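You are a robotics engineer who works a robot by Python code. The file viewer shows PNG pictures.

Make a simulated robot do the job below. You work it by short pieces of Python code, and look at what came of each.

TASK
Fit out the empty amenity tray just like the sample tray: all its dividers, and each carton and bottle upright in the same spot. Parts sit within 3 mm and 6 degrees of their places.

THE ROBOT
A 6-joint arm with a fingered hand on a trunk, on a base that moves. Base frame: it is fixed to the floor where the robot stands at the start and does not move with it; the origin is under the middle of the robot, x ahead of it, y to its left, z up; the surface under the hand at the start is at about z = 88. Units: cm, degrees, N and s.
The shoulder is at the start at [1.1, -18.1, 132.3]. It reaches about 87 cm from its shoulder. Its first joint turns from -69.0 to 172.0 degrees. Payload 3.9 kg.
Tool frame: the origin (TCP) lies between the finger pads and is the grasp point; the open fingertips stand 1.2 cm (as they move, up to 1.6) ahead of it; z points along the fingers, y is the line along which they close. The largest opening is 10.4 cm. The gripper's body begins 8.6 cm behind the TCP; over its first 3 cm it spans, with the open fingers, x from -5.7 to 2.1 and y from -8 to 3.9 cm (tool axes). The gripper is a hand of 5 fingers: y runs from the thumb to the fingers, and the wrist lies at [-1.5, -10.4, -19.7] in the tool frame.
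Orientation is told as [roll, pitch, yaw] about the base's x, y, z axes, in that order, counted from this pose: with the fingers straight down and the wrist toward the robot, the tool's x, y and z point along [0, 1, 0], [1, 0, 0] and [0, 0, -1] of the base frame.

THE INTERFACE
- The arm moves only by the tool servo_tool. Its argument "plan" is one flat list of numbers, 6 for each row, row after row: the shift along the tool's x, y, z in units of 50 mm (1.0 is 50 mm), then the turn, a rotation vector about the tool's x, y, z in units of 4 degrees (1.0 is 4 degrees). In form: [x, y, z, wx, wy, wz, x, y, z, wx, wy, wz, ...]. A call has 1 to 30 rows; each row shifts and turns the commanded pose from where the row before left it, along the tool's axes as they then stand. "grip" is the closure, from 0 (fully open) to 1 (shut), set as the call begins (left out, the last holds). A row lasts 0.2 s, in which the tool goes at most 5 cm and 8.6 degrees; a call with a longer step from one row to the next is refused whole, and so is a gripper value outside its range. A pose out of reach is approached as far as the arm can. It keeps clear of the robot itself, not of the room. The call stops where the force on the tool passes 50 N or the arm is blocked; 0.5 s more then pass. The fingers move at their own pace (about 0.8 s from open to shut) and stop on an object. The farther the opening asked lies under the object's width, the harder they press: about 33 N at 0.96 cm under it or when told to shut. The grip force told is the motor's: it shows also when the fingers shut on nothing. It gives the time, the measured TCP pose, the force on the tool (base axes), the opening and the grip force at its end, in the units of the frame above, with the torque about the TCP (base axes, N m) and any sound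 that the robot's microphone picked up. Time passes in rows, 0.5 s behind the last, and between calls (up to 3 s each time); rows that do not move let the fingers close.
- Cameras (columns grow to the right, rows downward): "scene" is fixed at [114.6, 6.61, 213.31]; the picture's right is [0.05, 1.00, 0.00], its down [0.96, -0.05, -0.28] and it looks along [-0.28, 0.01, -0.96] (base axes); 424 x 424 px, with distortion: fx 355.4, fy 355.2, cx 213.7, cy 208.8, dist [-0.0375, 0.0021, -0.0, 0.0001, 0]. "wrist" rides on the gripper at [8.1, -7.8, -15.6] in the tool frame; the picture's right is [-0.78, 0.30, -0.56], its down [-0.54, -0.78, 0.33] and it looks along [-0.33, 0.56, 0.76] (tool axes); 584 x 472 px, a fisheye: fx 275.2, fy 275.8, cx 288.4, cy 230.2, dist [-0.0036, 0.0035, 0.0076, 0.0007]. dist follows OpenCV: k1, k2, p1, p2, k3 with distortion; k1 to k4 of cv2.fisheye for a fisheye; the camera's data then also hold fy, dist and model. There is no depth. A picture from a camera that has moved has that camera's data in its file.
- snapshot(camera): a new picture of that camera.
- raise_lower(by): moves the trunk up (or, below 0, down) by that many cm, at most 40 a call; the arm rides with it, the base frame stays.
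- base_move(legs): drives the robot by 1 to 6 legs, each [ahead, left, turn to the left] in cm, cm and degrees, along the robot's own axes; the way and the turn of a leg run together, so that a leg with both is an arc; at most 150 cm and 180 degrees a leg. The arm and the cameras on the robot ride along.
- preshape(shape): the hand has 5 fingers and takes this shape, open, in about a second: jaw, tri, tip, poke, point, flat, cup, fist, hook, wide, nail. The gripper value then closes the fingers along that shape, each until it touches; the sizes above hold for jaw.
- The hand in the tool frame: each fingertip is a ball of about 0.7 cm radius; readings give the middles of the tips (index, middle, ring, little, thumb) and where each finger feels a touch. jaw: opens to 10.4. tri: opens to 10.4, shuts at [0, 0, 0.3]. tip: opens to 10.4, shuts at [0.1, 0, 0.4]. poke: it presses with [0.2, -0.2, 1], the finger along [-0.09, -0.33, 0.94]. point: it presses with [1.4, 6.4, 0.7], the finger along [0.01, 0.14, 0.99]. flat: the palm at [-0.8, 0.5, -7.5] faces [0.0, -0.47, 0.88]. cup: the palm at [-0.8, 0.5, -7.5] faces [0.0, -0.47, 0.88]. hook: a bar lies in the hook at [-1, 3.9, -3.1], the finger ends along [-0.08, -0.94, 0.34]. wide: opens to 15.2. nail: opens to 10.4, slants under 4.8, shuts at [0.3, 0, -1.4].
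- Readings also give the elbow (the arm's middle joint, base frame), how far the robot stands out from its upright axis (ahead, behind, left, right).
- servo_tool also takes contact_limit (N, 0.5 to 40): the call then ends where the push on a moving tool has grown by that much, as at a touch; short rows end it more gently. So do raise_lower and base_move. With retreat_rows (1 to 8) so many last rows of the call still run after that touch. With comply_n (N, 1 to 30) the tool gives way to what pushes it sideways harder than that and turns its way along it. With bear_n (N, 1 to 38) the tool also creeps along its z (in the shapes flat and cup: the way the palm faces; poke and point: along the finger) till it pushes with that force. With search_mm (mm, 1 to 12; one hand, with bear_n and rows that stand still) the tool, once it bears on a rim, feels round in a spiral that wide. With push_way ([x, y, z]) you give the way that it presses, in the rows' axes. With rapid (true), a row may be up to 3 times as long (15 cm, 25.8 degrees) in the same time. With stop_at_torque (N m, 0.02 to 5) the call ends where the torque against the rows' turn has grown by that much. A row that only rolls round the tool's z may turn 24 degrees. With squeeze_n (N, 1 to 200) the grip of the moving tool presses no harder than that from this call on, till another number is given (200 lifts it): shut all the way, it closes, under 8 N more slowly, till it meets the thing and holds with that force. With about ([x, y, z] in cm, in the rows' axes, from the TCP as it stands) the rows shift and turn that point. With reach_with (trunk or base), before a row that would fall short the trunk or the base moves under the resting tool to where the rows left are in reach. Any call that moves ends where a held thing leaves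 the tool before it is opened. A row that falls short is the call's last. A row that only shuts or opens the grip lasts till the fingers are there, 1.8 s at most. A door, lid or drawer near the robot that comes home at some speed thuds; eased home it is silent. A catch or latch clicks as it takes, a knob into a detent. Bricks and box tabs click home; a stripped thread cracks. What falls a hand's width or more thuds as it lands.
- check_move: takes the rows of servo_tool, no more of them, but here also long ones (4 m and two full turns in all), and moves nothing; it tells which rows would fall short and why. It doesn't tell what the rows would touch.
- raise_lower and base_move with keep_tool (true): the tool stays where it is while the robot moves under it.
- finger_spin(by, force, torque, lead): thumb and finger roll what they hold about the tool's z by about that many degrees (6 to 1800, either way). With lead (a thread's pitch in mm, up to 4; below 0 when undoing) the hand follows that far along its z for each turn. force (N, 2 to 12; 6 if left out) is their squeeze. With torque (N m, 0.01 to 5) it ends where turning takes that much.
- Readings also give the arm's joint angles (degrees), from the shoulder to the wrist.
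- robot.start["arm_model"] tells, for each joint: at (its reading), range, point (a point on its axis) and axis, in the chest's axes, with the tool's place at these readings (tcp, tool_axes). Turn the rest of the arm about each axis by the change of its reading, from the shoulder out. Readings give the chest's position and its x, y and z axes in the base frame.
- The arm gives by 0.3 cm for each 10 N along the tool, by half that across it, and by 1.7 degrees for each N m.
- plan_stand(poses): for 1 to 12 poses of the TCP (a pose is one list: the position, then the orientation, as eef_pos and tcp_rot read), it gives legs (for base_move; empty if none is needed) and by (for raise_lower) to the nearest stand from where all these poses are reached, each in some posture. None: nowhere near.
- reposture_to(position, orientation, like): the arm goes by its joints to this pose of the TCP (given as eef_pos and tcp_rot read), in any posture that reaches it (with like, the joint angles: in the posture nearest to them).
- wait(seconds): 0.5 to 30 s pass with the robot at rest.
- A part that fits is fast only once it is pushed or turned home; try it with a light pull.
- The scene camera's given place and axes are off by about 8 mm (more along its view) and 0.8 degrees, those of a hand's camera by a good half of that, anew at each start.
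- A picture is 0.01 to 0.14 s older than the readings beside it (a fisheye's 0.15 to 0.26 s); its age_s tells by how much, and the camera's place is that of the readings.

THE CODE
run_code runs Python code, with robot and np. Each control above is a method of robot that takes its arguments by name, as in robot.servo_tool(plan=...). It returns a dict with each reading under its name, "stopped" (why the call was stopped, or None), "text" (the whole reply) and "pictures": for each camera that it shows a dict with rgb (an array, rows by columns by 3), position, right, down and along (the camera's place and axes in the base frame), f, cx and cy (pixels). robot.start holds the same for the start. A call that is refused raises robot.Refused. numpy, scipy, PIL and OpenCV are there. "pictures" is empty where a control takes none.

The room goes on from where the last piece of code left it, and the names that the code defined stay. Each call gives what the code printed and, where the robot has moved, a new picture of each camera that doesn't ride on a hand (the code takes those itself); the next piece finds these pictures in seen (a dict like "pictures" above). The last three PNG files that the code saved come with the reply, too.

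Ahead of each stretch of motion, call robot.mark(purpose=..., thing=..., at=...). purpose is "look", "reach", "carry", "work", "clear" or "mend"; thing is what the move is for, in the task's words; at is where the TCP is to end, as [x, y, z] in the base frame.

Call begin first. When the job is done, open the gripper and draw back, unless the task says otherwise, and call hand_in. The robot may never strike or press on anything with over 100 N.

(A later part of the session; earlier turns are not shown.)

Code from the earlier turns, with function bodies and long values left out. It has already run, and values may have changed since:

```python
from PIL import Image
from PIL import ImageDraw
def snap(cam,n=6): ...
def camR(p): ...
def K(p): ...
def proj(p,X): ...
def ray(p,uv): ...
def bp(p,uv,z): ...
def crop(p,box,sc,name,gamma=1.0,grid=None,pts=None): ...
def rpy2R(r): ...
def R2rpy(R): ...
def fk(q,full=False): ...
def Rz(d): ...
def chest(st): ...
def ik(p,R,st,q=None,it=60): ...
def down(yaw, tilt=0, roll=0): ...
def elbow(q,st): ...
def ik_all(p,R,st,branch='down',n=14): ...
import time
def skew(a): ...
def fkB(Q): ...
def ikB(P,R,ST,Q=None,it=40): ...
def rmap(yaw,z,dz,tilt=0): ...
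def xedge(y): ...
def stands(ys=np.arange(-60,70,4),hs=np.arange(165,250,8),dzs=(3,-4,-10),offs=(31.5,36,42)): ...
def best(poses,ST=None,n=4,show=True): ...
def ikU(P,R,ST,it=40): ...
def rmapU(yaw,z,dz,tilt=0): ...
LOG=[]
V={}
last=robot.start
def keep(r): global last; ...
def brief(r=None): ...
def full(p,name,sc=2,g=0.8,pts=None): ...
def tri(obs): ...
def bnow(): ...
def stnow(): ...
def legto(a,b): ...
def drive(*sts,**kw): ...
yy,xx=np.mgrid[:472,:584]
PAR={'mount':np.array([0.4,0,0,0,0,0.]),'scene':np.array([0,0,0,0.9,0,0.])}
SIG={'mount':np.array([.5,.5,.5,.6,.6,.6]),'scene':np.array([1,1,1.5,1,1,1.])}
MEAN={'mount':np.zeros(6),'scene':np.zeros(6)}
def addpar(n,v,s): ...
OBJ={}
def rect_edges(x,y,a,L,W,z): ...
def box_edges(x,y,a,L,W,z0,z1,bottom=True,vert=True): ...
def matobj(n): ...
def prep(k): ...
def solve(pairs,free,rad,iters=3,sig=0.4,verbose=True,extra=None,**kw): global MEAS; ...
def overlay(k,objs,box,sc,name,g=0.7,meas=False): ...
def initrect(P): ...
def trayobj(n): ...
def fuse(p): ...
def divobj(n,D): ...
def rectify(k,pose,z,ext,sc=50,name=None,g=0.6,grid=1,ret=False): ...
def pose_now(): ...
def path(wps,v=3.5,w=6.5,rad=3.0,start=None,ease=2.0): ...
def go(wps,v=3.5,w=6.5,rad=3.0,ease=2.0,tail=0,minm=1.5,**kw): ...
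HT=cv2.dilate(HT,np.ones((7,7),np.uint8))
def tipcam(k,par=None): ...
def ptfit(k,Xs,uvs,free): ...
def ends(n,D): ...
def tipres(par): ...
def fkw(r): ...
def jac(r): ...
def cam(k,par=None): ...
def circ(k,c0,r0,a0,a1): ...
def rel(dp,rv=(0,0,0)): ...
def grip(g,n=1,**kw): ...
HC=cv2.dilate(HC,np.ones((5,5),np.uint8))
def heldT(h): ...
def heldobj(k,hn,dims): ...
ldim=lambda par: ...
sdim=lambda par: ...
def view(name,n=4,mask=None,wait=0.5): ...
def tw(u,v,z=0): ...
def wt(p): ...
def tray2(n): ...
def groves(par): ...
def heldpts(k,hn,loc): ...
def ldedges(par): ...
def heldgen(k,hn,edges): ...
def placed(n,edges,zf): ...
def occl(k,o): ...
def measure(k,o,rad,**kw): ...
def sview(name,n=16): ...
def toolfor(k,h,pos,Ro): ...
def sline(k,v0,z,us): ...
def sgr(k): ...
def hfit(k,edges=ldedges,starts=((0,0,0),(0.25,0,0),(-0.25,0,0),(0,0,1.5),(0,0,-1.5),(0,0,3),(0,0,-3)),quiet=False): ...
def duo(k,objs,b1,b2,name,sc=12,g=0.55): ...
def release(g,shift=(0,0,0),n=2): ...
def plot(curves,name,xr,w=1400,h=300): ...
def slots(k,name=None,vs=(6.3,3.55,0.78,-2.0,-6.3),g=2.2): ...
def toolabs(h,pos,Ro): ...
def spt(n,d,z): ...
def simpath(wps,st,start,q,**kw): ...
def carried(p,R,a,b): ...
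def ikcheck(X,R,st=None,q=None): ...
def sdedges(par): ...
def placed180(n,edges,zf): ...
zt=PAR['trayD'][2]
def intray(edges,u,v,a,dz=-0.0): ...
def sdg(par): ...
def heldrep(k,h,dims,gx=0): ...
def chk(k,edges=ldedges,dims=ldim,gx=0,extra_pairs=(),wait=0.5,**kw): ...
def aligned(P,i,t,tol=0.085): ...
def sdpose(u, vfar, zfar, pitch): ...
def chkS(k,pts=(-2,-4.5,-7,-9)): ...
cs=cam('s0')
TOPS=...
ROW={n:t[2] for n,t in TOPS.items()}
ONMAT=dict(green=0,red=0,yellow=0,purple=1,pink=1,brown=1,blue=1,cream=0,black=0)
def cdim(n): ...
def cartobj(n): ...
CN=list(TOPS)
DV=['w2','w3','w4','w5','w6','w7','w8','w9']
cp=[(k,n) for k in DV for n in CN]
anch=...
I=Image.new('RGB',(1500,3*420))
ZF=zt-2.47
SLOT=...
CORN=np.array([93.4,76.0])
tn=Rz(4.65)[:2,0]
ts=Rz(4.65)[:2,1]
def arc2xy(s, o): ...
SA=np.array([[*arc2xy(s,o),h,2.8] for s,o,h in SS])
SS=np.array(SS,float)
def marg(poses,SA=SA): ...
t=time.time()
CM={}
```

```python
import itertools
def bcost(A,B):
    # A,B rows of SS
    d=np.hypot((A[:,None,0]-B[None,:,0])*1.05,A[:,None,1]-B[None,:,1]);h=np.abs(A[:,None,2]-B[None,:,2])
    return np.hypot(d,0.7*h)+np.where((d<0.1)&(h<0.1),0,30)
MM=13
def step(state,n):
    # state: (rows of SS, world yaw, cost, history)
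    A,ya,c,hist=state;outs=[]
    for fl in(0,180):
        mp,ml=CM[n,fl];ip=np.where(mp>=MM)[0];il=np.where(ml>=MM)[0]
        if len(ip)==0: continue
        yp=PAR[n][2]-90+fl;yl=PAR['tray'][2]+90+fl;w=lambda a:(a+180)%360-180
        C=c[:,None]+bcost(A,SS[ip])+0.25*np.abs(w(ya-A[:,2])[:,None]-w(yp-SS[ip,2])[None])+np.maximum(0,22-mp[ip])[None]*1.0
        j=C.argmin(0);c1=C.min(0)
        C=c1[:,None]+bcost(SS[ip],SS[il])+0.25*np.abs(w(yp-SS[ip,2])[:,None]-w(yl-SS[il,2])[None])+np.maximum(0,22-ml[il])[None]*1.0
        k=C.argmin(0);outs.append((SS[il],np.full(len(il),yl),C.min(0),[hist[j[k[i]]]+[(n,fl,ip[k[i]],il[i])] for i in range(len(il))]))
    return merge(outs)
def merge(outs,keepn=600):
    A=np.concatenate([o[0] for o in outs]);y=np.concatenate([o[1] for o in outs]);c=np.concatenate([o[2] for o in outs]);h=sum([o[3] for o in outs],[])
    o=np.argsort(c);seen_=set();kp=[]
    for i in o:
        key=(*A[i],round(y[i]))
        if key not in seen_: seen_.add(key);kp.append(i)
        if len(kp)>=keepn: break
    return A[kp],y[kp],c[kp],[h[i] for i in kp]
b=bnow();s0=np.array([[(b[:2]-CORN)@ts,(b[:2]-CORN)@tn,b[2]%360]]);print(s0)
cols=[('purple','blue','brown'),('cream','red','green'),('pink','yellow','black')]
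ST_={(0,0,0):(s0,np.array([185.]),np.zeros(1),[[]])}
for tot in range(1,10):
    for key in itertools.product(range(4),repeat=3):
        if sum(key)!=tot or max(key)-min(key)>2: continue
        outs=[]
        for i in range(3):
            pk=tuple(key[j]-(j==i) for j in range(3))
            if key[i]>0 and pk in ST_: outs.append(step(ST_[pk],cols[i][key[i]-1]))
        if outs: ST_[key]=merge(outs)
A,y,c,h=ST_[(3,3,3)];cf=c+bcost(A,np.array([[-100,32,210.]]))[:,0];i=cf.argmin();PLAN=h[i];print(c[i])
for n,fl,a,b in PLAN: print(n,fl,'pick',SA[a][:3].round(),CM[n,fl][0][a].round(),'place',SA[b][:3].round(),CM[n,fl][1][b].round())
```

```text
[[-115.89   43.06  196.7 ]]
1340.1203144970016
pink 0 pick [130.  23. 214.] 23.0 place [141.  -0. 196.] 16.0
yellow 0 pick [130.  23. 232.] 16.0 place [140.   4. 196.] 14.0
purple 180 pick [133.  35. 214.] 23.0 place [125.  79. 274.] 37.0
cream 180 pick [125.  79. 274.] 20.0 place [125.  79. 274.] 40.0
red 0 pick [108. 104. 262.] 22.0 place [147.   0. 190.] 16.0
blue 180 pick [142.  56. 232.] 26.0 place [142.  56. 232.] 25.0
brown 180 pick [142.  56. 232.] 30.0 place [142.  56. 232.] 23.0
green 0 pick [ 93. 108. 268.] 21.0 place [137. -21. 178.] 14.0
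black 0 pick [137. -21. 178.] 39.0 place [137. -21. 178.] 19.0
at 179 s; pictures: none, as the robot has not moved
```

```python
# obstacles: name -> (x,y,yaw,L,W,ztop)
def obstacles(skip=()):
    O={'tray':(*PAR['tray'],25.2,14.2,zt),'samp':(*PAR['samp'],25.2,14.2,99.6),'table':(65,0,4.65,69,150,88.3),'mat2':(72.4,57.3,4.65,39,32,89.3)}
    sx=PAR['samp'][:2]+Rz(PAR['samp'][2])[:2,:2]@[0,-6.9];O['sign']=(*sx,PAR['samp'][2],15,1.2,105.5)
    for n in CN: O[n]=(*PAR[n][:3],6.9,1.95,PAR[n][3]+PAR['CD'][2+ROW[n]])
    O.update(BOT);return {k:v for k,v in O.items() if k not in skip}
BOT={'b_teal':(67.3,-0.3,0,3.4,3.4,99),'b_green':(60,-7.7,0,3.4,3.4,99.3),'b_cream':(51.5,-2,0,3.4,3.4,99),'b_pink':(48,-33,0,3.4,3.4,99),'b_purple':(87,2,97,10.6,3.4,92.2),'b_orange':(84.3,-42.3,90,10.6,3.4,92)}
def spheres(gap,held=None):
    g=gap/2+0.8
    S=[(0.95,g,.37,.7),(-.9,g,.37,.7),(.95,g+.9,-1.5,.9),(-.9,g+.9,-1.5,.9),(.95,g/2+2.5,-3.8,1),(-.9,g/2+2.7,-3.8,1),(0,2,-7.5,2.2),(-3.2,0,-6,1.7),(-3.5,2.5,-6,1.8),(0,-g,.3,.8),(0,-g-.7,-1.3,1),(0,-g/2-2.8,-4,1.4),(0,-3.8,-8,2.5),(-1.7,-1,-10,4),(-1.5,-7,-15,4.5),(-1.5,-10.4,-19.7,5.5),(8.1,-7.8,-15.6,3)]
    if held is not None: S+=list(held)
    return np.array(S,float)
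def cart_sph(n): Hc=PAR['CD'][2+ROW[n]];return [(x,y,z,0.05) for x in(-3.45,0,3.45) for y in(-1,1) for z in(Hc/2,Hc-0.2)]
def clearance(X,R,S,skip=(),el=None,show=True):
    C=X[:,None]+np.einsum('nij,kj->nki',R,S[:,:3]);rr=np.broadcast_to(S[:,3],C.shape[:2])
    if el is not None:
        wr=X+R@np.array([-1.5,-10.4,-19.7]);ex=np.stack([el+t*(wr-el) for t in(0,.33,.66)],1);C=np.concatenate([C,ex],1);rr=np.concatenate([rr,np.full(ex.shape[:2],6.)],1)
    out=[]
    for n,(x,y,a,Lo,Wo,z) in obstacles(skip).items():
        l=(C-[x,y,0])@Rz(a);d=np.stack([np.abs(l[...,0])-Lo/2,np.abs(l[...,1])-Wo/2,l[...,2]-z],-1);dist=np.linalg.norm(np.maximum(d,0),axis=-1)+np.minimum(d.max(-1),0)-rr
        i,k=np.unravel_index(dist.argmin(),dist.shape);out.append((round(float(dist.min()),1),n,int(i),int(k)))
    out.sort()
    if show: print('   clear',out[:3])
    return out[0][0]
def basepath(a,legs,n=25):
    out=[np.array(a,float)]
    for l in legs:
        for i in range(n):
            c=out[-1];d=Rz(c[2]+l[2]/n/2)[:2,:2]@(np.array(l[:2])/n);out.append(c+[*d,l[2]/n])
    return np.array(out)
def tabledist(B):
    l=(B[:,:2]-CORN)@np.c_[tn,ts];return np.where((l>0).all(1),np.linalg.norm(l,axis=1),l.max(1))
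def xy2arc(b):
    l=(np.array(b[:2])-CORN)@np.c_[tn,ts]
    if l[1]<=0: return l[1],l[0]
    if l[0]<=0: return 50-l[0],l[1]
    return 50*np.degrees(np.arctan2(l[1],l[0]))/90,np.linalg.norm(l)
def route(a,b):
    a=np.array(a[:3],float);b=np.array(b[:3],float);legs=[legto(a,b)]
    if tabledist(basepath(a,legs)).min()>31: return legs
    (s0,o0),(s1,o1)=xy2arc(a),xy2arc(b);dh=(b[2]-a[2]+180)%360-180
    for nv in(1,2,3,4):
      for bump in(0,3,6,10):
        ws=[a]+[np.r_[arc2xy(s0+t*(s1-s0),o0+t*(o1-o0)+bump),a[2]+t*dh] for t in np.arange(1,nv+1)/(nv+1)]+[b]
        legs=[legto(ws[i],ws[i+1]) for i in range(nv+1)]
        if tabledist(basepath(a,legs)).min()>min(33,o0-0.3,o1-0.3): return legs
    raise RuntimeError('no route')
def sweep(p,R,a,legs):
    B=basepath(a,legs);o=[carried(p,R,B[0],b) for b in B];return np.array([x for x,r in o]),np.array([r for x,r in o]),B
def godrive(st,S,skip=(),need=1.5):
    a=bnow()
    if np.linalg.norm(a[:2]-st[:2])<2 and abs((st[2]-a[2]+180)%360-180)<2: return
    legs=route(a,st);p,R=pose_now();X,Rr,B=sweep(p,R,a,legs);el=np.array([carried(last['elbow'],np.eye(3),a,b)[0] for b in B])
    if clearance(X,Rr,S,skip,el)<need: raise RuntimeError('sweep too close')
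    r=keep(robot.base_move(legs=legs));brief()
    if r['stopped']: raise RuntimeError('base stopped')
def gosafe(wps,S,skip=(),need=0.5,**kw):
    rows,X,R=path(wps,kw.get('v',3.5),kw.get('w',6.5),kw.get('rad',3.0),ease=kw.get('ease',2.0));Q,mg,el=ikcheck(X,R)
    if clearance(X,R,S,skip,el)<need: raise RuntimeError('path too close')
    r=go(wps,**kw)
    if r['stopped']: raise RuntimeError('stopped')
HK=((HC>0)|(HT>0)|(np.roll(HT,(7,-3),(0,1))>0)&(yy>290)).astype(np.uint8)
def hcar(fl,z=-0.22): return np.array([0,-0.03,z,0,0,0.])
def objpose(n,fl): x,y,a,z0=PAR[n];return np.array([x,y,z0+PAR['CD'][2+ROW[n]]]),Rz(a+fl)
def turnpath(pa,Ra,pb,Rb,st):
    # via points so that the yaw goes the way the joints allow
    ya=(R2rpy(Ra)[2]-st[2]+180)%360-180;yb=(R2rpy(Rb)[2]-st[2]+180)%360-180
    if abs(yb-ya)<100: return []
    return [((np.array(pa)+pb)/2,down(st[2]+(ya+yb)/2))]
def plan_reach(n,fl,st,zc):
    p,R=pose_now();pl=np.r_[p[:2],max(zc,p[2])];a=bnow();legs=route(a,st);X,Rr,B=sweep(pl,R,a,legs);clearance(X,Rr,spheres(2.7))
    g,Rg=toolabs(hcar(fl),*objpose(n,fl));top=np.r_[g[:2],max(zc-1,g[2]+6)]
    wps=turnpath(X[-1],Rr[-1],top,Rg,st)+[(top,Rg),(g+[0,0,3.2],Rg)]
    rows,X2,R2=path(wps,3.6,7.3,4,start=(X[-1],Rr[-1]));Q,mg,el=ikcheck(X2,R2,st,ikB(pl,R,stnow(),last['joint angles'])[0][0]);print('   legs',np.round(legs,0).tolist(),'rows',len(rows),'margin',mg.min().round());clearance(X2,R2,spheres(3.8),(),el);return wps
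n,fl,a,b=PLAN[0];wps=plan_reach(n,fl,SA[a],99)
```

```text
clear [(2.2, 'brown', 23, 9), (5.3, 'pink', 21, 1), (5.7, 'cream', 14, 9)]
   legs [[-11.0, -60.0, 17.0]] rows 10 margin -99.0
   clear [(2.4, 'pink', 9, 9), (3.6, 'brown', 0, 9), (5.4, 'mat2', 9, 9)]
at 179 s; pictures: none, as the robot has not moved
```

```python
def yawof(R): return np.degrees(np.arctan2(R[1,1],R[0,1]))
def wrap(a): return (a+180)%360-180
def ikpath(X,R,st,q=None):
    off=Rz(st[2])@np.array([0,0.4,0.25]);Q,mg,el=ikB(X+off,R,st,None,it=30)
    if len(Q)>1 and np.abs(np.diff(Q,axis=0)).max()>32: mg=mg*0-50
    return Q,mg,el
def plan_transfer(st,goal,Rg,S,skip=(),up0=2.5,up1=3.0,zs=(97,99,101,103,105,107),need=2.0,v=3.6,w=7.3,start=None,a=None,verbose=True):
    p,R=start or pose_now();a=stnow() if a is None else a;st=np.array(st,float)
    same=np.linalg.norm(a[:2]-st[:2])<2.5 and abs(wrap(st[2]-a[2]))<2.5
    if same: st=a
    legs=[] if same else route(a,st);gb,Rb=carried(goal,Rg,st,a);y0=wrap(yawof(R)-a[2]);y1=wrap(yawof(Rb)-a[2]);best_=None
    if y0>150 and y1<0: y0-=360
    for zc in zs:
        if zc<max(p[2]+up0,goal[2]+up1)-0.5 and zc!=zs[-1]: continue
        for t in((0.5,) if same else (0,0.3,0.6,1.0)):
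          for fw in(0,6):
            c=p+t*(gb-p)+Rz(a[2])@[fw,0,0];c[2]=zc;Rc=down(a[2]+y0+t*(y1-y0)) if t>0 else R
            first=[(p+[0,0,up0],R)] if (t>0 or fw) else [];pre=(goal+[0,0,up1],Rg)
            if t>0: first=[(np.r_[p[:2],max(p[2]+up0,zc-1.5)],R)];pre=(np.r_[goal[:2],max(goal[2]+up1,zc-1.5)],Rg)
            else: pre=(np.r_[goal[:2],max(goal[2]+up1,zc-1.5)],Rg)
            if same: w1=[];w2=first+[(c,Rc),pre,(goal,Rg)];s2=(p,R);cl=9;m=99;nr=0
            else:
                w1=first+[(c,Rc)];r1,X1,R1=path(w1,v,w,3,start=(p,R));Q,mg,el=ikpath(X1,R1,a);m=mg[1:].min() if len(mg)>1 else mg.min();nr=len(r1)
                if m<4: continue
                hi=X1[:,2]>p[2]+up0-0.3;cl=clearance(X1[hi],R1[hi],S,skip,el[hi],False) if hi.any() else 9
                Xs,Rs_,B=sweep(c,Rc,a[:3],legs);els=np.array([carried(el[-1],np.eye(3),a,b)[0] for b in B]);cl=min(cl,clearance(Xs,Rs_,S,skip,els,False)-1)
                s2=carried(c,Rc,a,st);w2=[pre,(goal,Rg)]
                if abs((1-t)*(y1-y0))>120: w2=[((s2[0]+pre[0])/2,down(st[2]+y0+(1+t)/2*(y1-y0)))]+w2
                if abs(t*(y1-y0))>170: continue
            if cl<need: continue
            r2,X2,R2=path(w2,v,w,3,start=s2);Q,mg,el=ikpath(X2,R2,st);m=min(m,mg.min())
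            far=(np.linalg.norm((X2-goal)[:,:2],axis=1)>0.7)&(np.linalg.norm((X2-p)[:,:2],axis=1)>0.7)
            if far.any(): cl=min(cl,clearance(X2[far],R2[far],S,skip,el[far],False))
            if m<4 or cl<need: continue
            cost=nr+len(r2)+0.4*(zc-95)+0.5*max(0,12-m)+0.1*fw
            if best_ is None or cost<best_[0]: best_=(cost,w1,legs,w2,(zc,t,fw,round(m),cl,nr,len(r2)),st)
        if best_ is not None and zc>best_[4][0]+1: break
    if best_ is None: raise RuntimeError('no transfer')
    if verbose: print('   transfer z,t,fw,margin,clear,rows',best_[4],'legs',np.round(legs).tolist())
    return best_
def do_transfer(T,v=3.6,w=7.3,g1=None,g2=None):
    c,w1,legs,w2,info,st=T;kw1={} if g1 is None else dict(grip=g1);kw2={} if g2 is None else dict(grip=g2)
    if legs:
        r=go(w1,v=v,w=w,**kw1);assert not r['stopped']
        r=keep(robot.base_move(legs=route(bnow(),st)));brief();assert not r['stopped']
    r=go(w2,v=v,w=w,**kw2);assert not r['stopped']
t=time.time();n,fl,a,b=PLAN[0];g,Rg=toolabs(hcar(fl),*objpose(n,fl))
TT=plan_transfer(SA[a],g+[0,0,3.2],Rg,spheres(3.8),up0=0.5);print(time.time()-t,[w[0] for w in TT[1]],[w[0] for w in TT[3]])
```

```text
transfer z,t,fw,margin,clear,rows (99, 0.3, 6, 9, 3.2, 5, 8) legs [[-11.0, -60.0, 17.0]]
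1.0390405654907227 [array([88.44, 10.34, 97.5 ]), array([82.11,  7.22, 99.  ])] [array([60.9 , 44.97, 98.75]), array([60.9 , 44.97, 95.75])]
at 179 s; pictures: none, as the robot has not moved
```

```python
import inspect
sview('s47')
crop(V['s47'],(90,90,424,300),4,'a.png',0.7,20)
ims=[]
for k in ['w1','w2','w3','w10']:
    c=cam(k);uv=proj(c,[[45.5,15.4,94]])[0];print(k,uv,c['position'])
    b=(int(uv[0]-80),int(uv[1]-60),int(uv[0]+80),int(uv[1]+60));ims.append(crop(V[k],b,5,None,0.7,20))
I=Image.new('RGB',(1600,1200))
for i,m in enumerate(ims): I.paste(m,(800*(i%2),600*(i//2)))
I.save('b.png')
```

```text
w1 [141.63  62.93] [ 47.03 -26.7  126.83]
w2 [155.59 174.63] [ 42.11  -4.5  126.93]
w3 [200.72 363.43] [ 36.36  19.36 126.98]
w10 [372.67 341.5 ] [ 85.87  17.35 127.  ]
at 179 s; pictures: a.png, b.png
```

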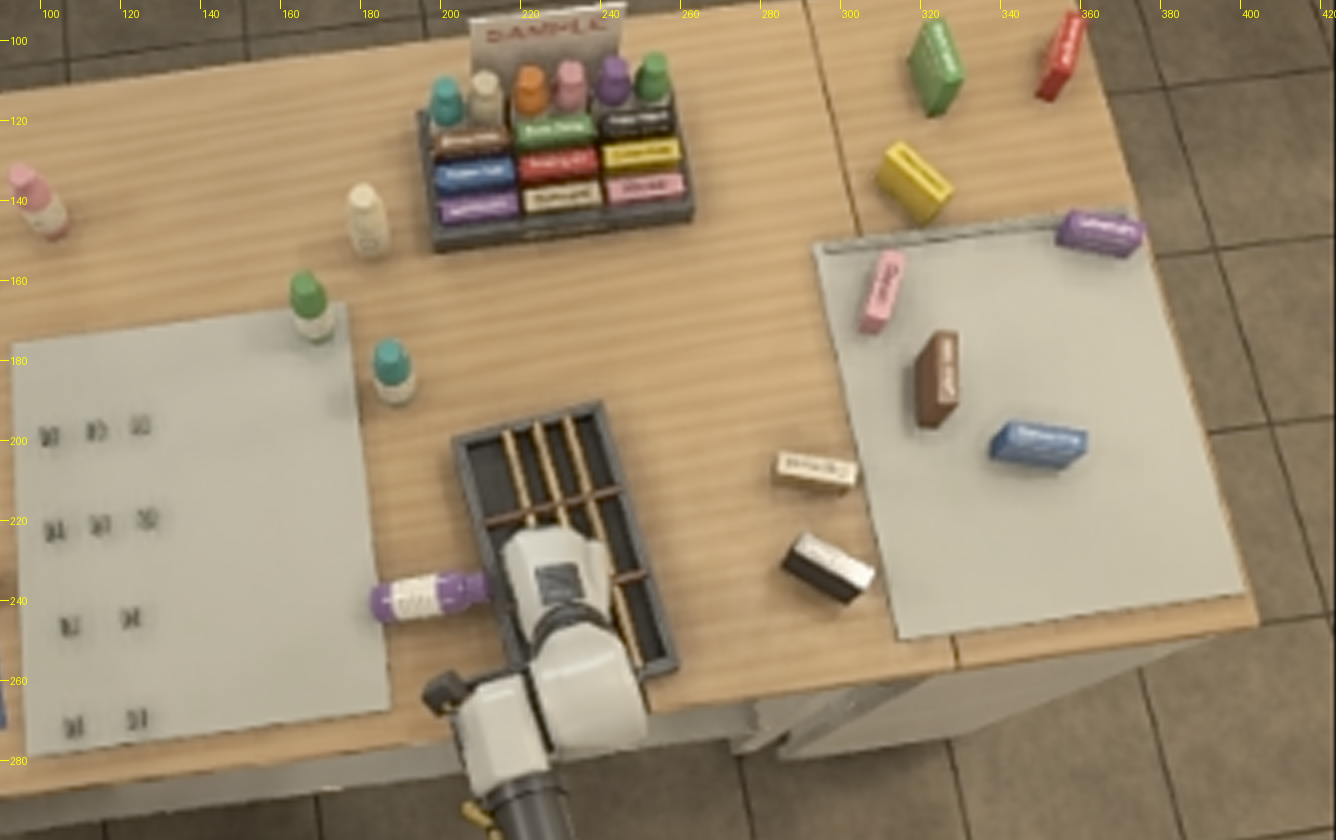

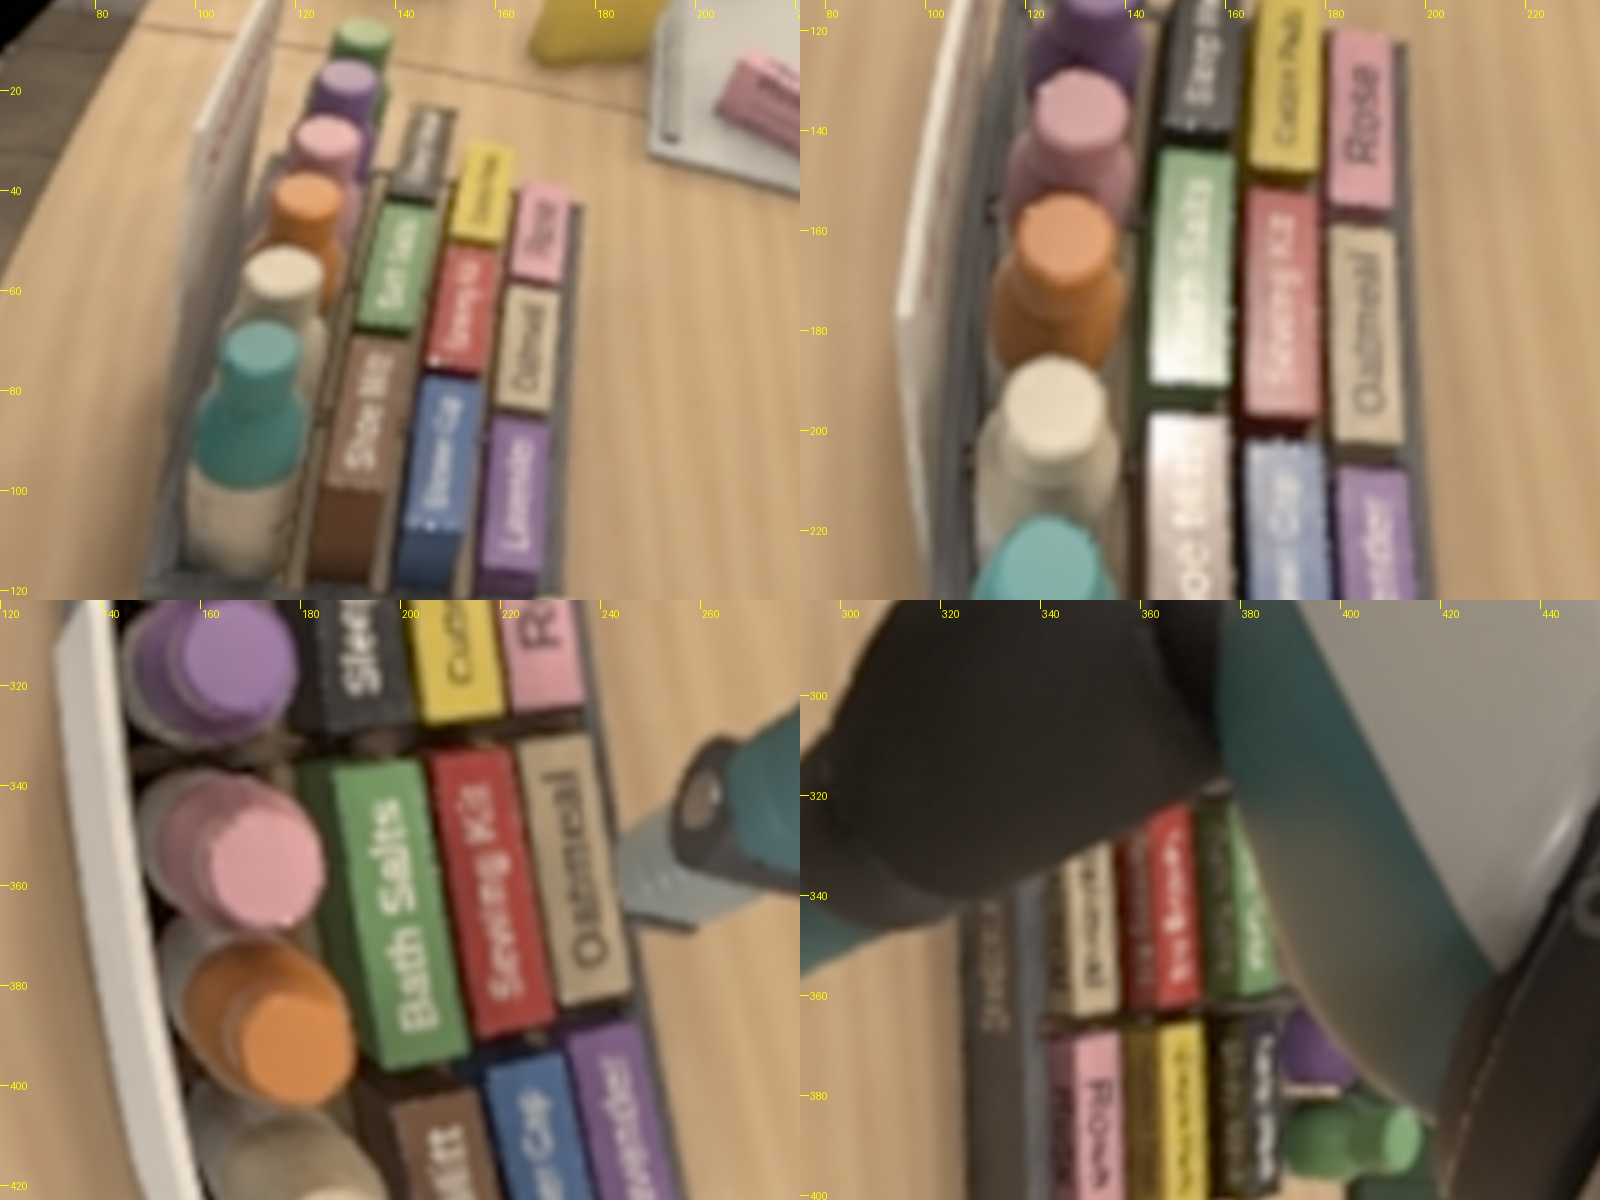

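```python
print(n,fl,g,R2rpy(Rg),TT[4],np.round(TT[2]).tolist())
robot.mark(purpose='reach',thing='pink carton',at=[float(x) for x in g])
do_transfer(TT,g2=0.62)
view('w47',mask=HK)
overlay('w47',['pink','brown','yellow','purple','cream','blue'],(0,0,584,472),2,'a.png')
print(last['fingertips'])
```

```text
pink 0 [60.9  44.97 92.55] [   0.      0.   -110.94] (99, 0.3, 6, 9, 3.2, 5, 8) [[-11.0, -60.0, 17.0]]
t 180.5 pos [82.29, 7.2, 98.89] rot [0.3, 0.2, -161.0] F [-0.6, -0.2, 0.8] M [-0.01, -0.01, 0.01] gap 1.28 gf 0.1 q [23.1, 52.4, 0.0, 68.4, 60.6, -64.4, -21.5] base [145.71, -36.03, -163.3]  
   rows 5 margin 8 off [ 0.18 -0.02 -0.11] [-0.22 -0.29 -0.12]
t 185.4 pos [56.54, 44.67, 99.07] rot [0.2, 0.0, -143.7] F [0.2, 0.2, 0.0] M [-0.03, -0.01, 0.01] gap 1.28 gf 0.0 q [22.8, 52.5, 0.0, 69.0, 60.3, -64.4, -20.9] base [129.98, 22.41, -145.9]  
t 187.9 pos [60.97, 45.07, 95.7] rot [0.0, 0.0, -111.1] F [0.4, 0.2, 0.1] M [-0.01, 0.02, -0.01] gap 3.89 gf 0.0 q [26.2, 53.0, 0.0, 58.1, 78.2, -76.6, -62.4] base [129.99, 22.38, -145.9]  
   rows 8 margin 24 off [ 0.07  0.1  -0.05] [ 0.    0.   -0.16]
[[0.9, 2.7, 0.41], [-0.91, 2.62, 0.41], [-2.49, -0.73, -5.5], [-3.6, -0.78, -6.25], [0.04, -2.83, 0.32]]
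at 188 s; pictures: scene, a.png
```

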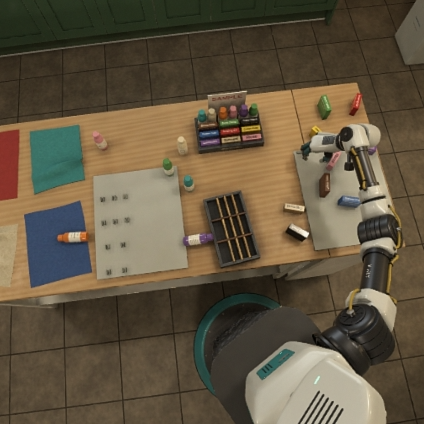

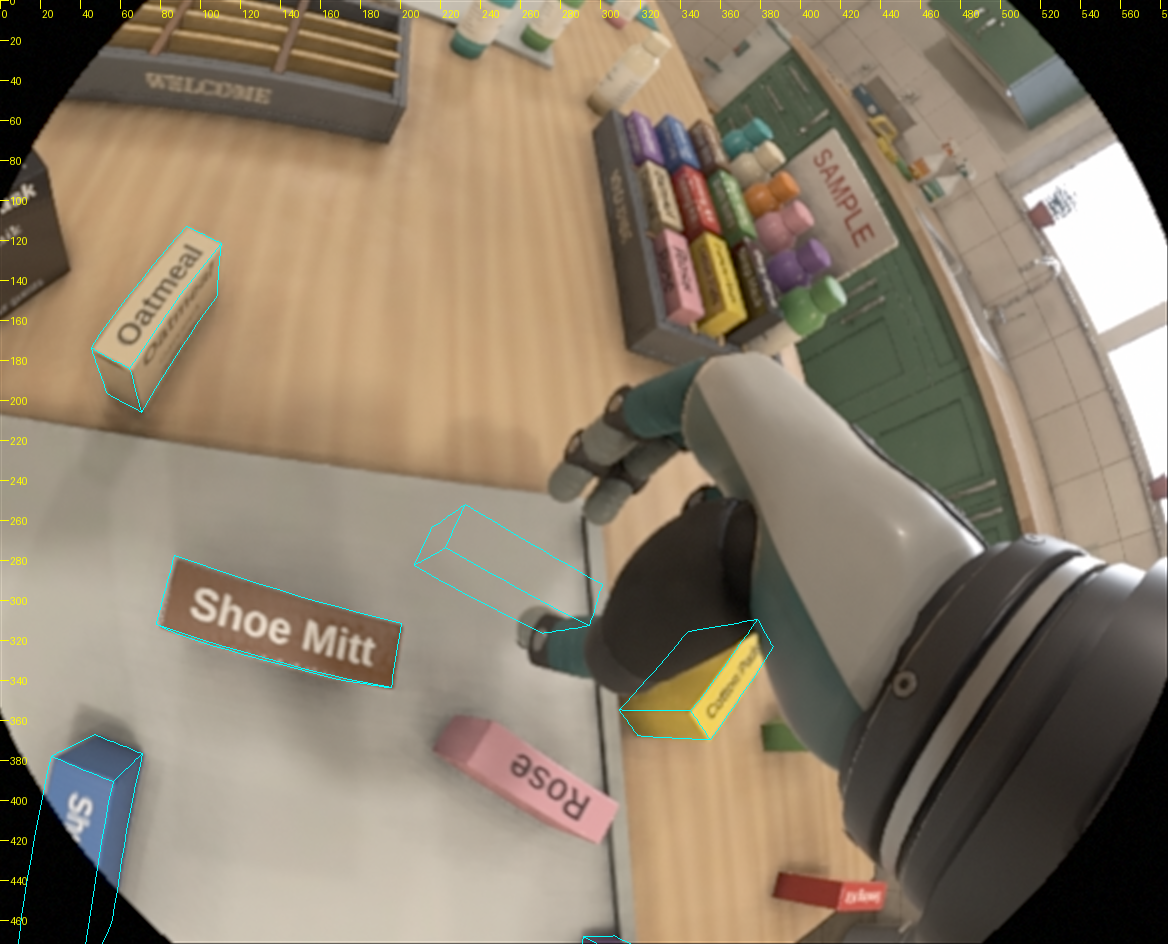

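```python
sview('s48')
a_=crop(V['s47'],(260,80,410,260),5,None,0.7,20);b_=crop(V['s48'],(260,80,410,260),5,None,0.7,20)
I=Image.new('RGB',(1500,900));I.paste(a_,(0,0));I.paste(b_,(750,0));I.save('a.png')
overlay('w47',['pink'],(200,340,330,440),8,'b.png')
for r in LOG[-4:]: print(r['text'][:900] if isinstance(r,dict) else r);print('--')
```

```text
clock: 180.5
eef_pos: [82.29, 7.2, 98.89]
tcp_rot: [0.3, 0.2, -161.0]
contact_force: [-0.6, -0.2, 0.8]
moment: [-0.01, -0.01, 0.01]
finger_gap: 1.28
grasp_force: 0.1
shape: tri
fingertips: [[0.88, 1.38, 0.4], [-0.94, 1.38, 0.41], [-2.49, -0.73, -5.5], [-3.6, -0.78, -6.25], [-0.08, -1.46, 0.22]]
joint angles: [23.1, 52.4, 0.0, 68.4, 60.6, -64.4, -21.5]
elbow: [122.16, 3.16, 117.43]
joints allow a turn about the tool's z of: [120.0, -30.0]
trunk travel left (down, up): [-45.3, 0.4]
robot x, y, heading: [145.71, -36.03, -163.3]
stands out: [54.2, 32.0, 28.4, 66.1]
chest position: [148.56, -34.47, 134.93]
chest axes: [[-0.958, -0.2868, -0.0008], [0.2868, -0.958, 0.0042], [-0.002, 0.0038, 1.0]]
--
clock: 185.4
eef_pos: [56.54, 44.67, 99.07]
tcp_rot: [0.2, 0.0, -143.7]
contact_force: [0.2, 0.2, 0.0]
moment: [-0.03, -0.01, 0.01]
finger_gap: 1.28
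grasp_force: 0.0
shape: tri
fingertips: [[0.88, 1.38, 0.4], [-0.94, 1.38, 0.41], [-2.49, -0.73, -5.5], [-3.6, -0.78, -6.25], [-0.08, -1.46, 0.22]]
joint angles: [22.8, 52.5, 0.0, 69.0, 60.3, -64.4, -20.9]
elbow: [96.11, 52.9, 117.72]
trunk travel left (down, up): [-45.3, 0.4]
robot x, y, heading: [129.98, 22.41, -145.9]
stands out: [54.2, 31.0, 28.4, 66.1]
chest position: [132.45, 24.68, 134.96]
chest axes: [[-0.8292, -0.559, -0.0003], [0.559, -0.8291, 0.0054], [-0.0033, 0.0043, 1.0]]
--
clock: 187.9
eef_pos: [60.97, 45.07, 95.7]
tcp_rot: [0.0, 0.0, -111.1]
contact_force: [0.4, 0.2, 0.1]
moment: [-0.01, 0.02, -0.01]
finger_gap: 3.89
grasp_force: 0.0
shape: tri
fingertips: [[0.9, 2.7, 0.41], [-0.91, 2.62, 0.41], [-2.49, -0.73, -5.5], [-3.6, -0.78, -6.25], [0.04, -2.83, 0.32]]
joint angles: [26.2, 53.0, 0.0, 58.1, 78.2, -76.6, -62.4]
elbow: [95.02, 52.15, 118.3]
joints allow a turn about the tool's z of: [180.0, -10.0]
trunk travel left (down, up): [-45.3, 0.4]
robot x, y, heading: [129.99, 22.38, -145.9]
stands out: [51.0, 31.0, 28.4, 70.3]
chest position: [132.35, 24.53, 135.05]
chest axes: [[-0.8292, -0.559, -0.0008], [0.5589, -0.8292, 0.0044], [-0.0031, 0.0032, 1.0]]
--
clock: 188.4
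eef_pos: [60.97, 45.06, 95.7]
tcp_rot: [0.0, 0.0, -111.1]
contact_force: [-0.3, -0.3, -1.1]
mean force: [0.12, 0.1, 0.06]
moment: [0.03, 0.0, 0.0]
finger_gap: 3.89
grasp_force: 0.0
shape: tri
fingertips: [[0.9, 2.7, 0.41], [-0.91, 2.62, 0.41], [-2.49, -0.73, -5.5], [-3.6, -0.78, -6.25], [0.04, -2.83, 0.32]]
joint angles: [26.2, 53.0, 0.0, 58.1, 78.1, -76.6, -62.4]
elbow: [95.02, 52.15, 118.3]
trunk travel left (down, up): [-45.3, 0.4]
robot x, y, heading: [129.99, 22.38, -145.9]
stands out: [51.0, 31.0, 28.4, 70.3]
chest position: [132.35, 24.53, 135.05]
chest axes: [[-0.8292, -0.559, -0.0008], [0.5589, -0.8292, 0.0043], [-0.0031, 0.0031, 1.0]]
--
at 188 s; pictures: a.png, b.png
```

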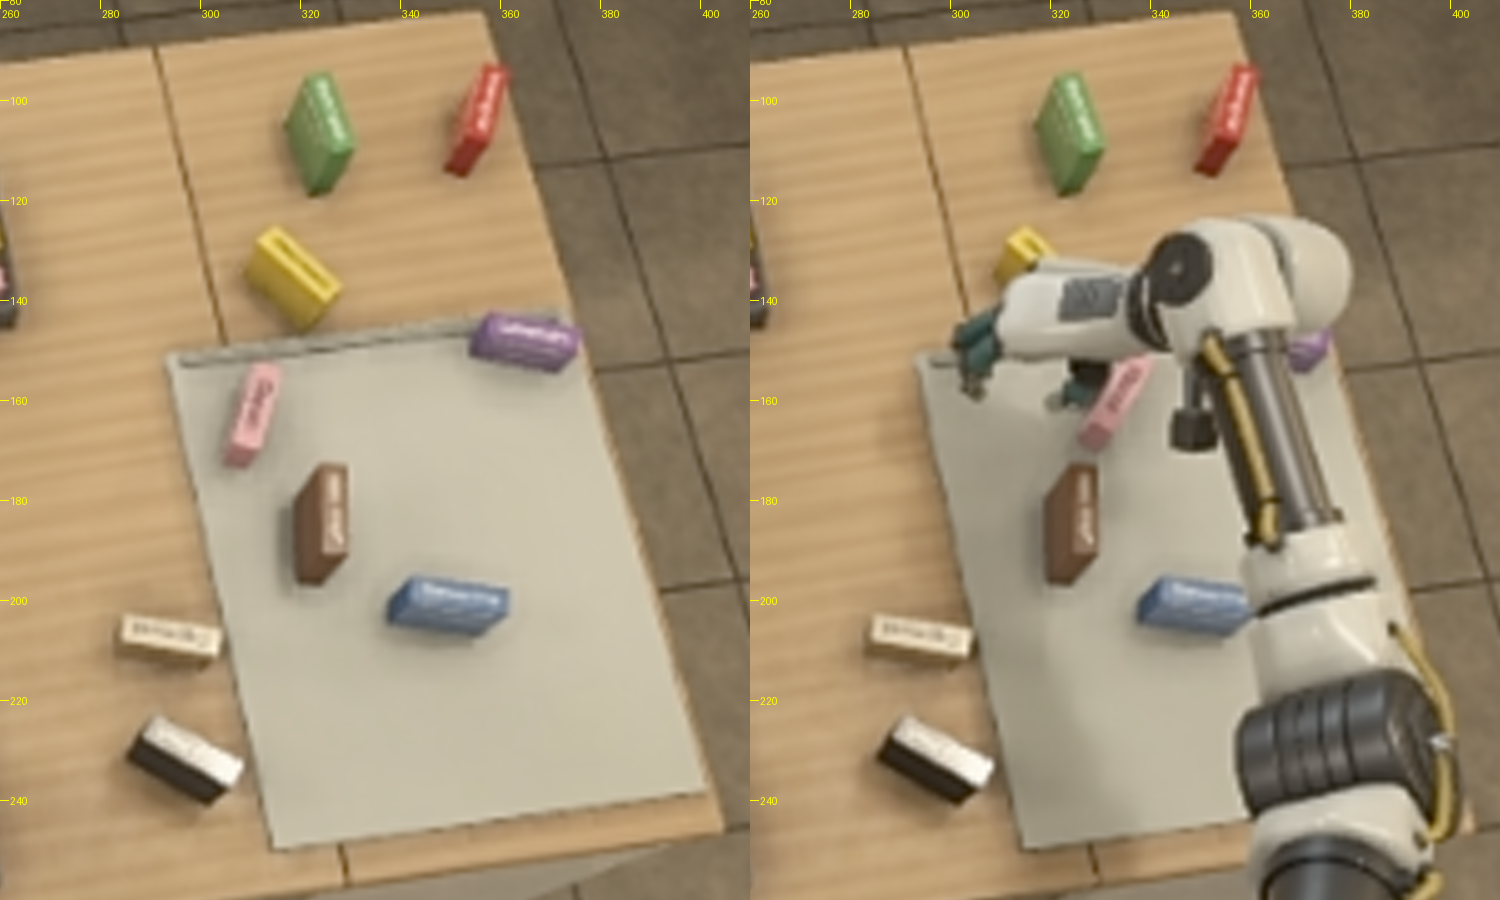

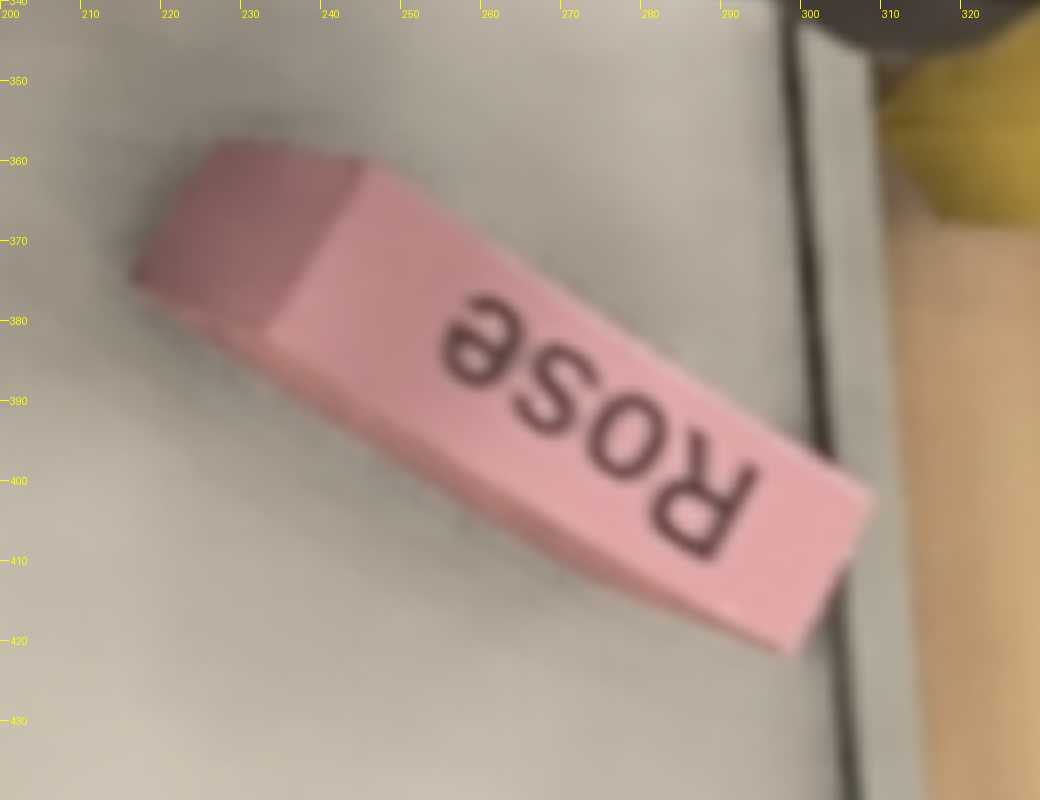

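```python
c=cam('w47');zt_=PAR['pink'][3]+3.9
P=bp(c,[(246,360),(233,382),(309,402),(299,422)],zt_);print(P, np.linalg.norm(P[0]-P[2]),np.linalg.norm(P[0]-P[1]))
d=(P[0]+P[1]-P[2]-P[3]);addpar('pink',[*P.mean(0)[:2],np.degrees(np.arctan2(d[1],d[0])),88.9],[1,1,10,.2])
solve([('w47','pink')],['pink'],3,step=3)
for nn in ['brown','cream','yellow']: MEAN[nn]=PAR[nn].copy();SIG[nn]=np.array([.5,.5,4,.15])
print(SIG['CD'],MEAN['CD'])
solve([('w47','pink'),('w47','brown'),('w47','cream')],['pink','brown','cream','CD'],2,step=3)
duo('w47',['pink','brown'],(200,340,330,440),(70,265,210,365),'a.png',6)
```

```text
[[62.44 50.97 92.77]
 [63.46 52.61 92.77]
 [56.71 54.88 92.77]
 [57.76 56.52 92.77]] 6.934620748666114 1.9353285693155688
n 114 mad px 0.19
  pink [ 60.17  53.7  -34.32  89.09] +- [0.04 0.02 0.19 0.07]
[0.05 0.05 0.05 0.05 0.05] [6.9  1.95 3.9  5.25 6.65]
n 320 mad px 0.15
  pink [ 60.13  53.71 -34.36  89.04] +- [0.05 0.02 0.18 0.1 ]
  brown [ 70.26  48.53 173.17  88.85] +- [0.01 0.01 0.14 0.08]
  cream [ 77.79  36.77 257.1   88.11] +- [0.03 0.06 0.25 0.1 ]
  CD [6.91 1.97 3.89 5.25 6.64] +- [0.03 0.01 0.04 0.05 0.05]
at 188 s; pictures: a.png
```

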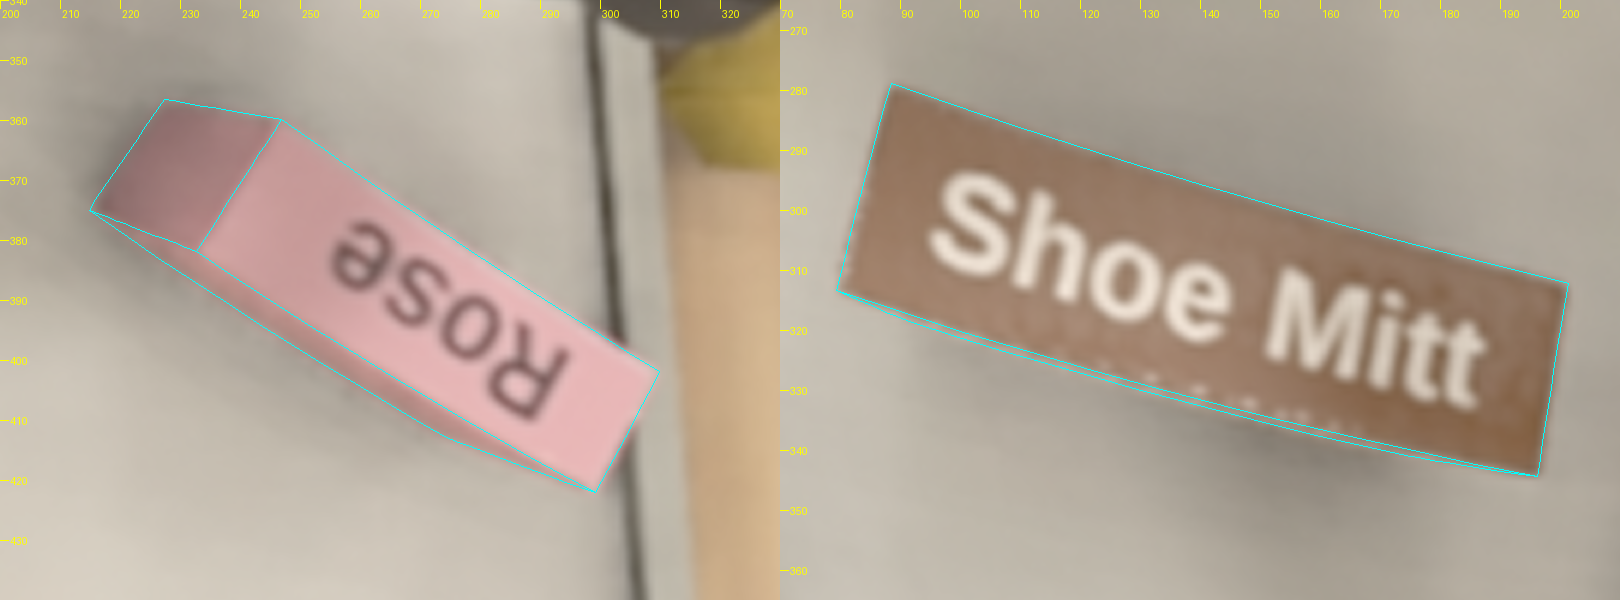

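```python
def refit(k,n,z0=None,rad=4,quiet=False):
    old=PAR[n].copy();MEAN[n]=old.copy();SIG[n]=np.array([.5,.5,4,.1])
    if z0: MEAN[n][3]=z0
    solve([(k,n)],[n],rad,iters=2,step=3,verbose=False);r=solve([(k,n)],[n],1.5,iters=2,step=2,verbose=False)[k,n]
    good=(np.abs(r)<0.5).sum();print('  ',n,PAR[n].round(2),'d',(PAR[n]-old).round(2),'n',len(r),'good',good,'mad %.2f'%np.median(np.abs(r)))
    return good>45 and np.median(np.abs(r))<0.35 and np.abs(PAR[n]-old)[:2].max()<0.8
n,fl='pink',0
g,Rg=toolabs(hcar(fl),*objpose(n,fl))
robot.mark(purpose='reach',thing='pink carton',at=[float(x) for x in g])
gosafe([(g+[0,0,2.6],Rg)],spheres(3.9),need=0.8)
view('w48',mask=HK);ok=refit('w48',n,88.95)
if ok:
    g,Rg=toolabs(hcar(fl),*objpose(n,fl));go([(g,Rg)],v=1.2,contact_limit=5)
    view('w49',mask=HK);refit('w49',n,88.95)
    c=cam('w49');print('top centre in tool',c['R'].T@(objpose(n,fl)[0]-c['tcp']))
overlay('w49' if ok else 'w48',[n],(160,190,380,350),5,'a.png')
```

```text
clear [(1.4, 'pink', 2, 9), (3.9, 'brown', 0, 10), (4.4, 'yellow', 4, 1)]
t 190.7 pos [60.07, 53.55, 95.53] rot [0.0, 0.2, -124.0] F [-0.7, 1.3, 0.1] M [0.03, 0.0, -0.02] gap 3.89 gf 0.1 q [25.0, 58.6, 0.0, 48.4, 82.5, -70.6, -62.0] base [129.99, 22.38, -145.9]  
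   rows 5 margin 21 off [-0.05 -0.14  0.22] [ 0.17 -0.11  0.36]
   pink [ 59.95  53.74 -34.31  88.91] d [-0.18  0.02  0.05 -0.13] n 99 good 84 mad 0.16
t 193.1 pos [60.06, 53.77, 92.57] rot [0.2, 0.2, -124.3] F [0.1, 0.2, -0.3] M [0.05, -0.01, 0.0] gap 3.89 gf 0.0 q [32.5, 54.6, 0.0, 36.6, 78.0, -70.6, -70.1] base [129.99, 22.38, -145.9]  
   rows 5 margin 14 off [ 0.13  0.06 -0.01] [ 0.05 -0.28  0.01]
   pink [ 60.01  53.82 -34.81  88.91] d [ 0.06  0.09 -0.5   0.  ] n 88 good 78 mad 0.14
top centre in tool [ 0.04  0.03 -0.16]
at 194 s; pictures: scene, a.png
```

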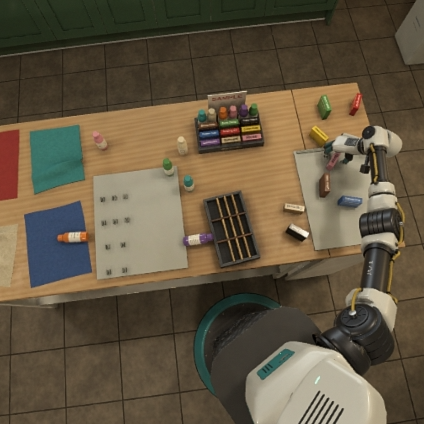

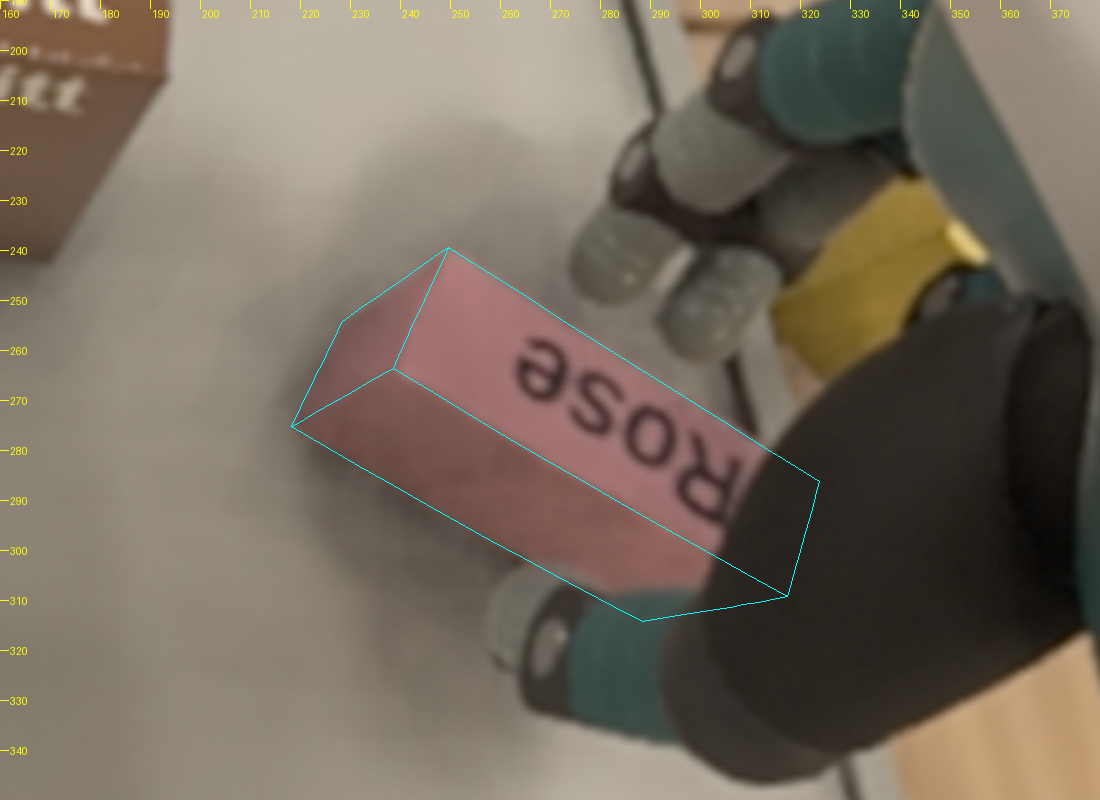

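```python
def cedges(n):
    def f(par):
        L,W,H=cdim(n)(par);return box_edges(0,0,0,L,W,-H,0)
    return f
r=grip(1.0,n=1,squeeze_n=10)
print(r.get('touch'))
view('w50',mask=HK);addpar('h',[0.03,0,-0.18,0,0,0],[.2,.12,.12,4,4,4]);hfit('w50',cedges(n))
overlay('w50',['hw50'],(160,190,380,350),5,'a.png')
```

```text
t 195.8 pos [59.93, 53.73, 92.64] rot [0.1, 0.2, -124.3] F [0.5, -0.3, -0.1] M [0.03, -0.05, 0.01] gap 1.43 gf 10.1 q [32.4, 54.7, 0.0, 37.0, 78.0, -70.6, -69.8] base [129.99, 22.38, -145.9]  
   tips [[0.9, 1.19, 0.37], [-0.9, 1.24, 0.39], [-2.51, -0.71, -6.27], [-3.6, -0.73, -6.81], [-0.03, -1.85, 0.31]] ['touch: [[0.96, 0.7, 0.39], [-0.84, 0.89, 0.38], -, -, [0.0, -1.13, 0.36]]']
[[0.96, 0.7, 0.39], [-0.84, 0.89, 0.38], None, None, [0.0, -1.13, 0.36]]
w50 h [ 0.09 -0.17 -0.14 -0.66 -0.92 -3.43] n 88 mad 0.15 [561, 290, 561, 90, 557, 84, 561]
at 196 s; pictures: scene, a.png
```

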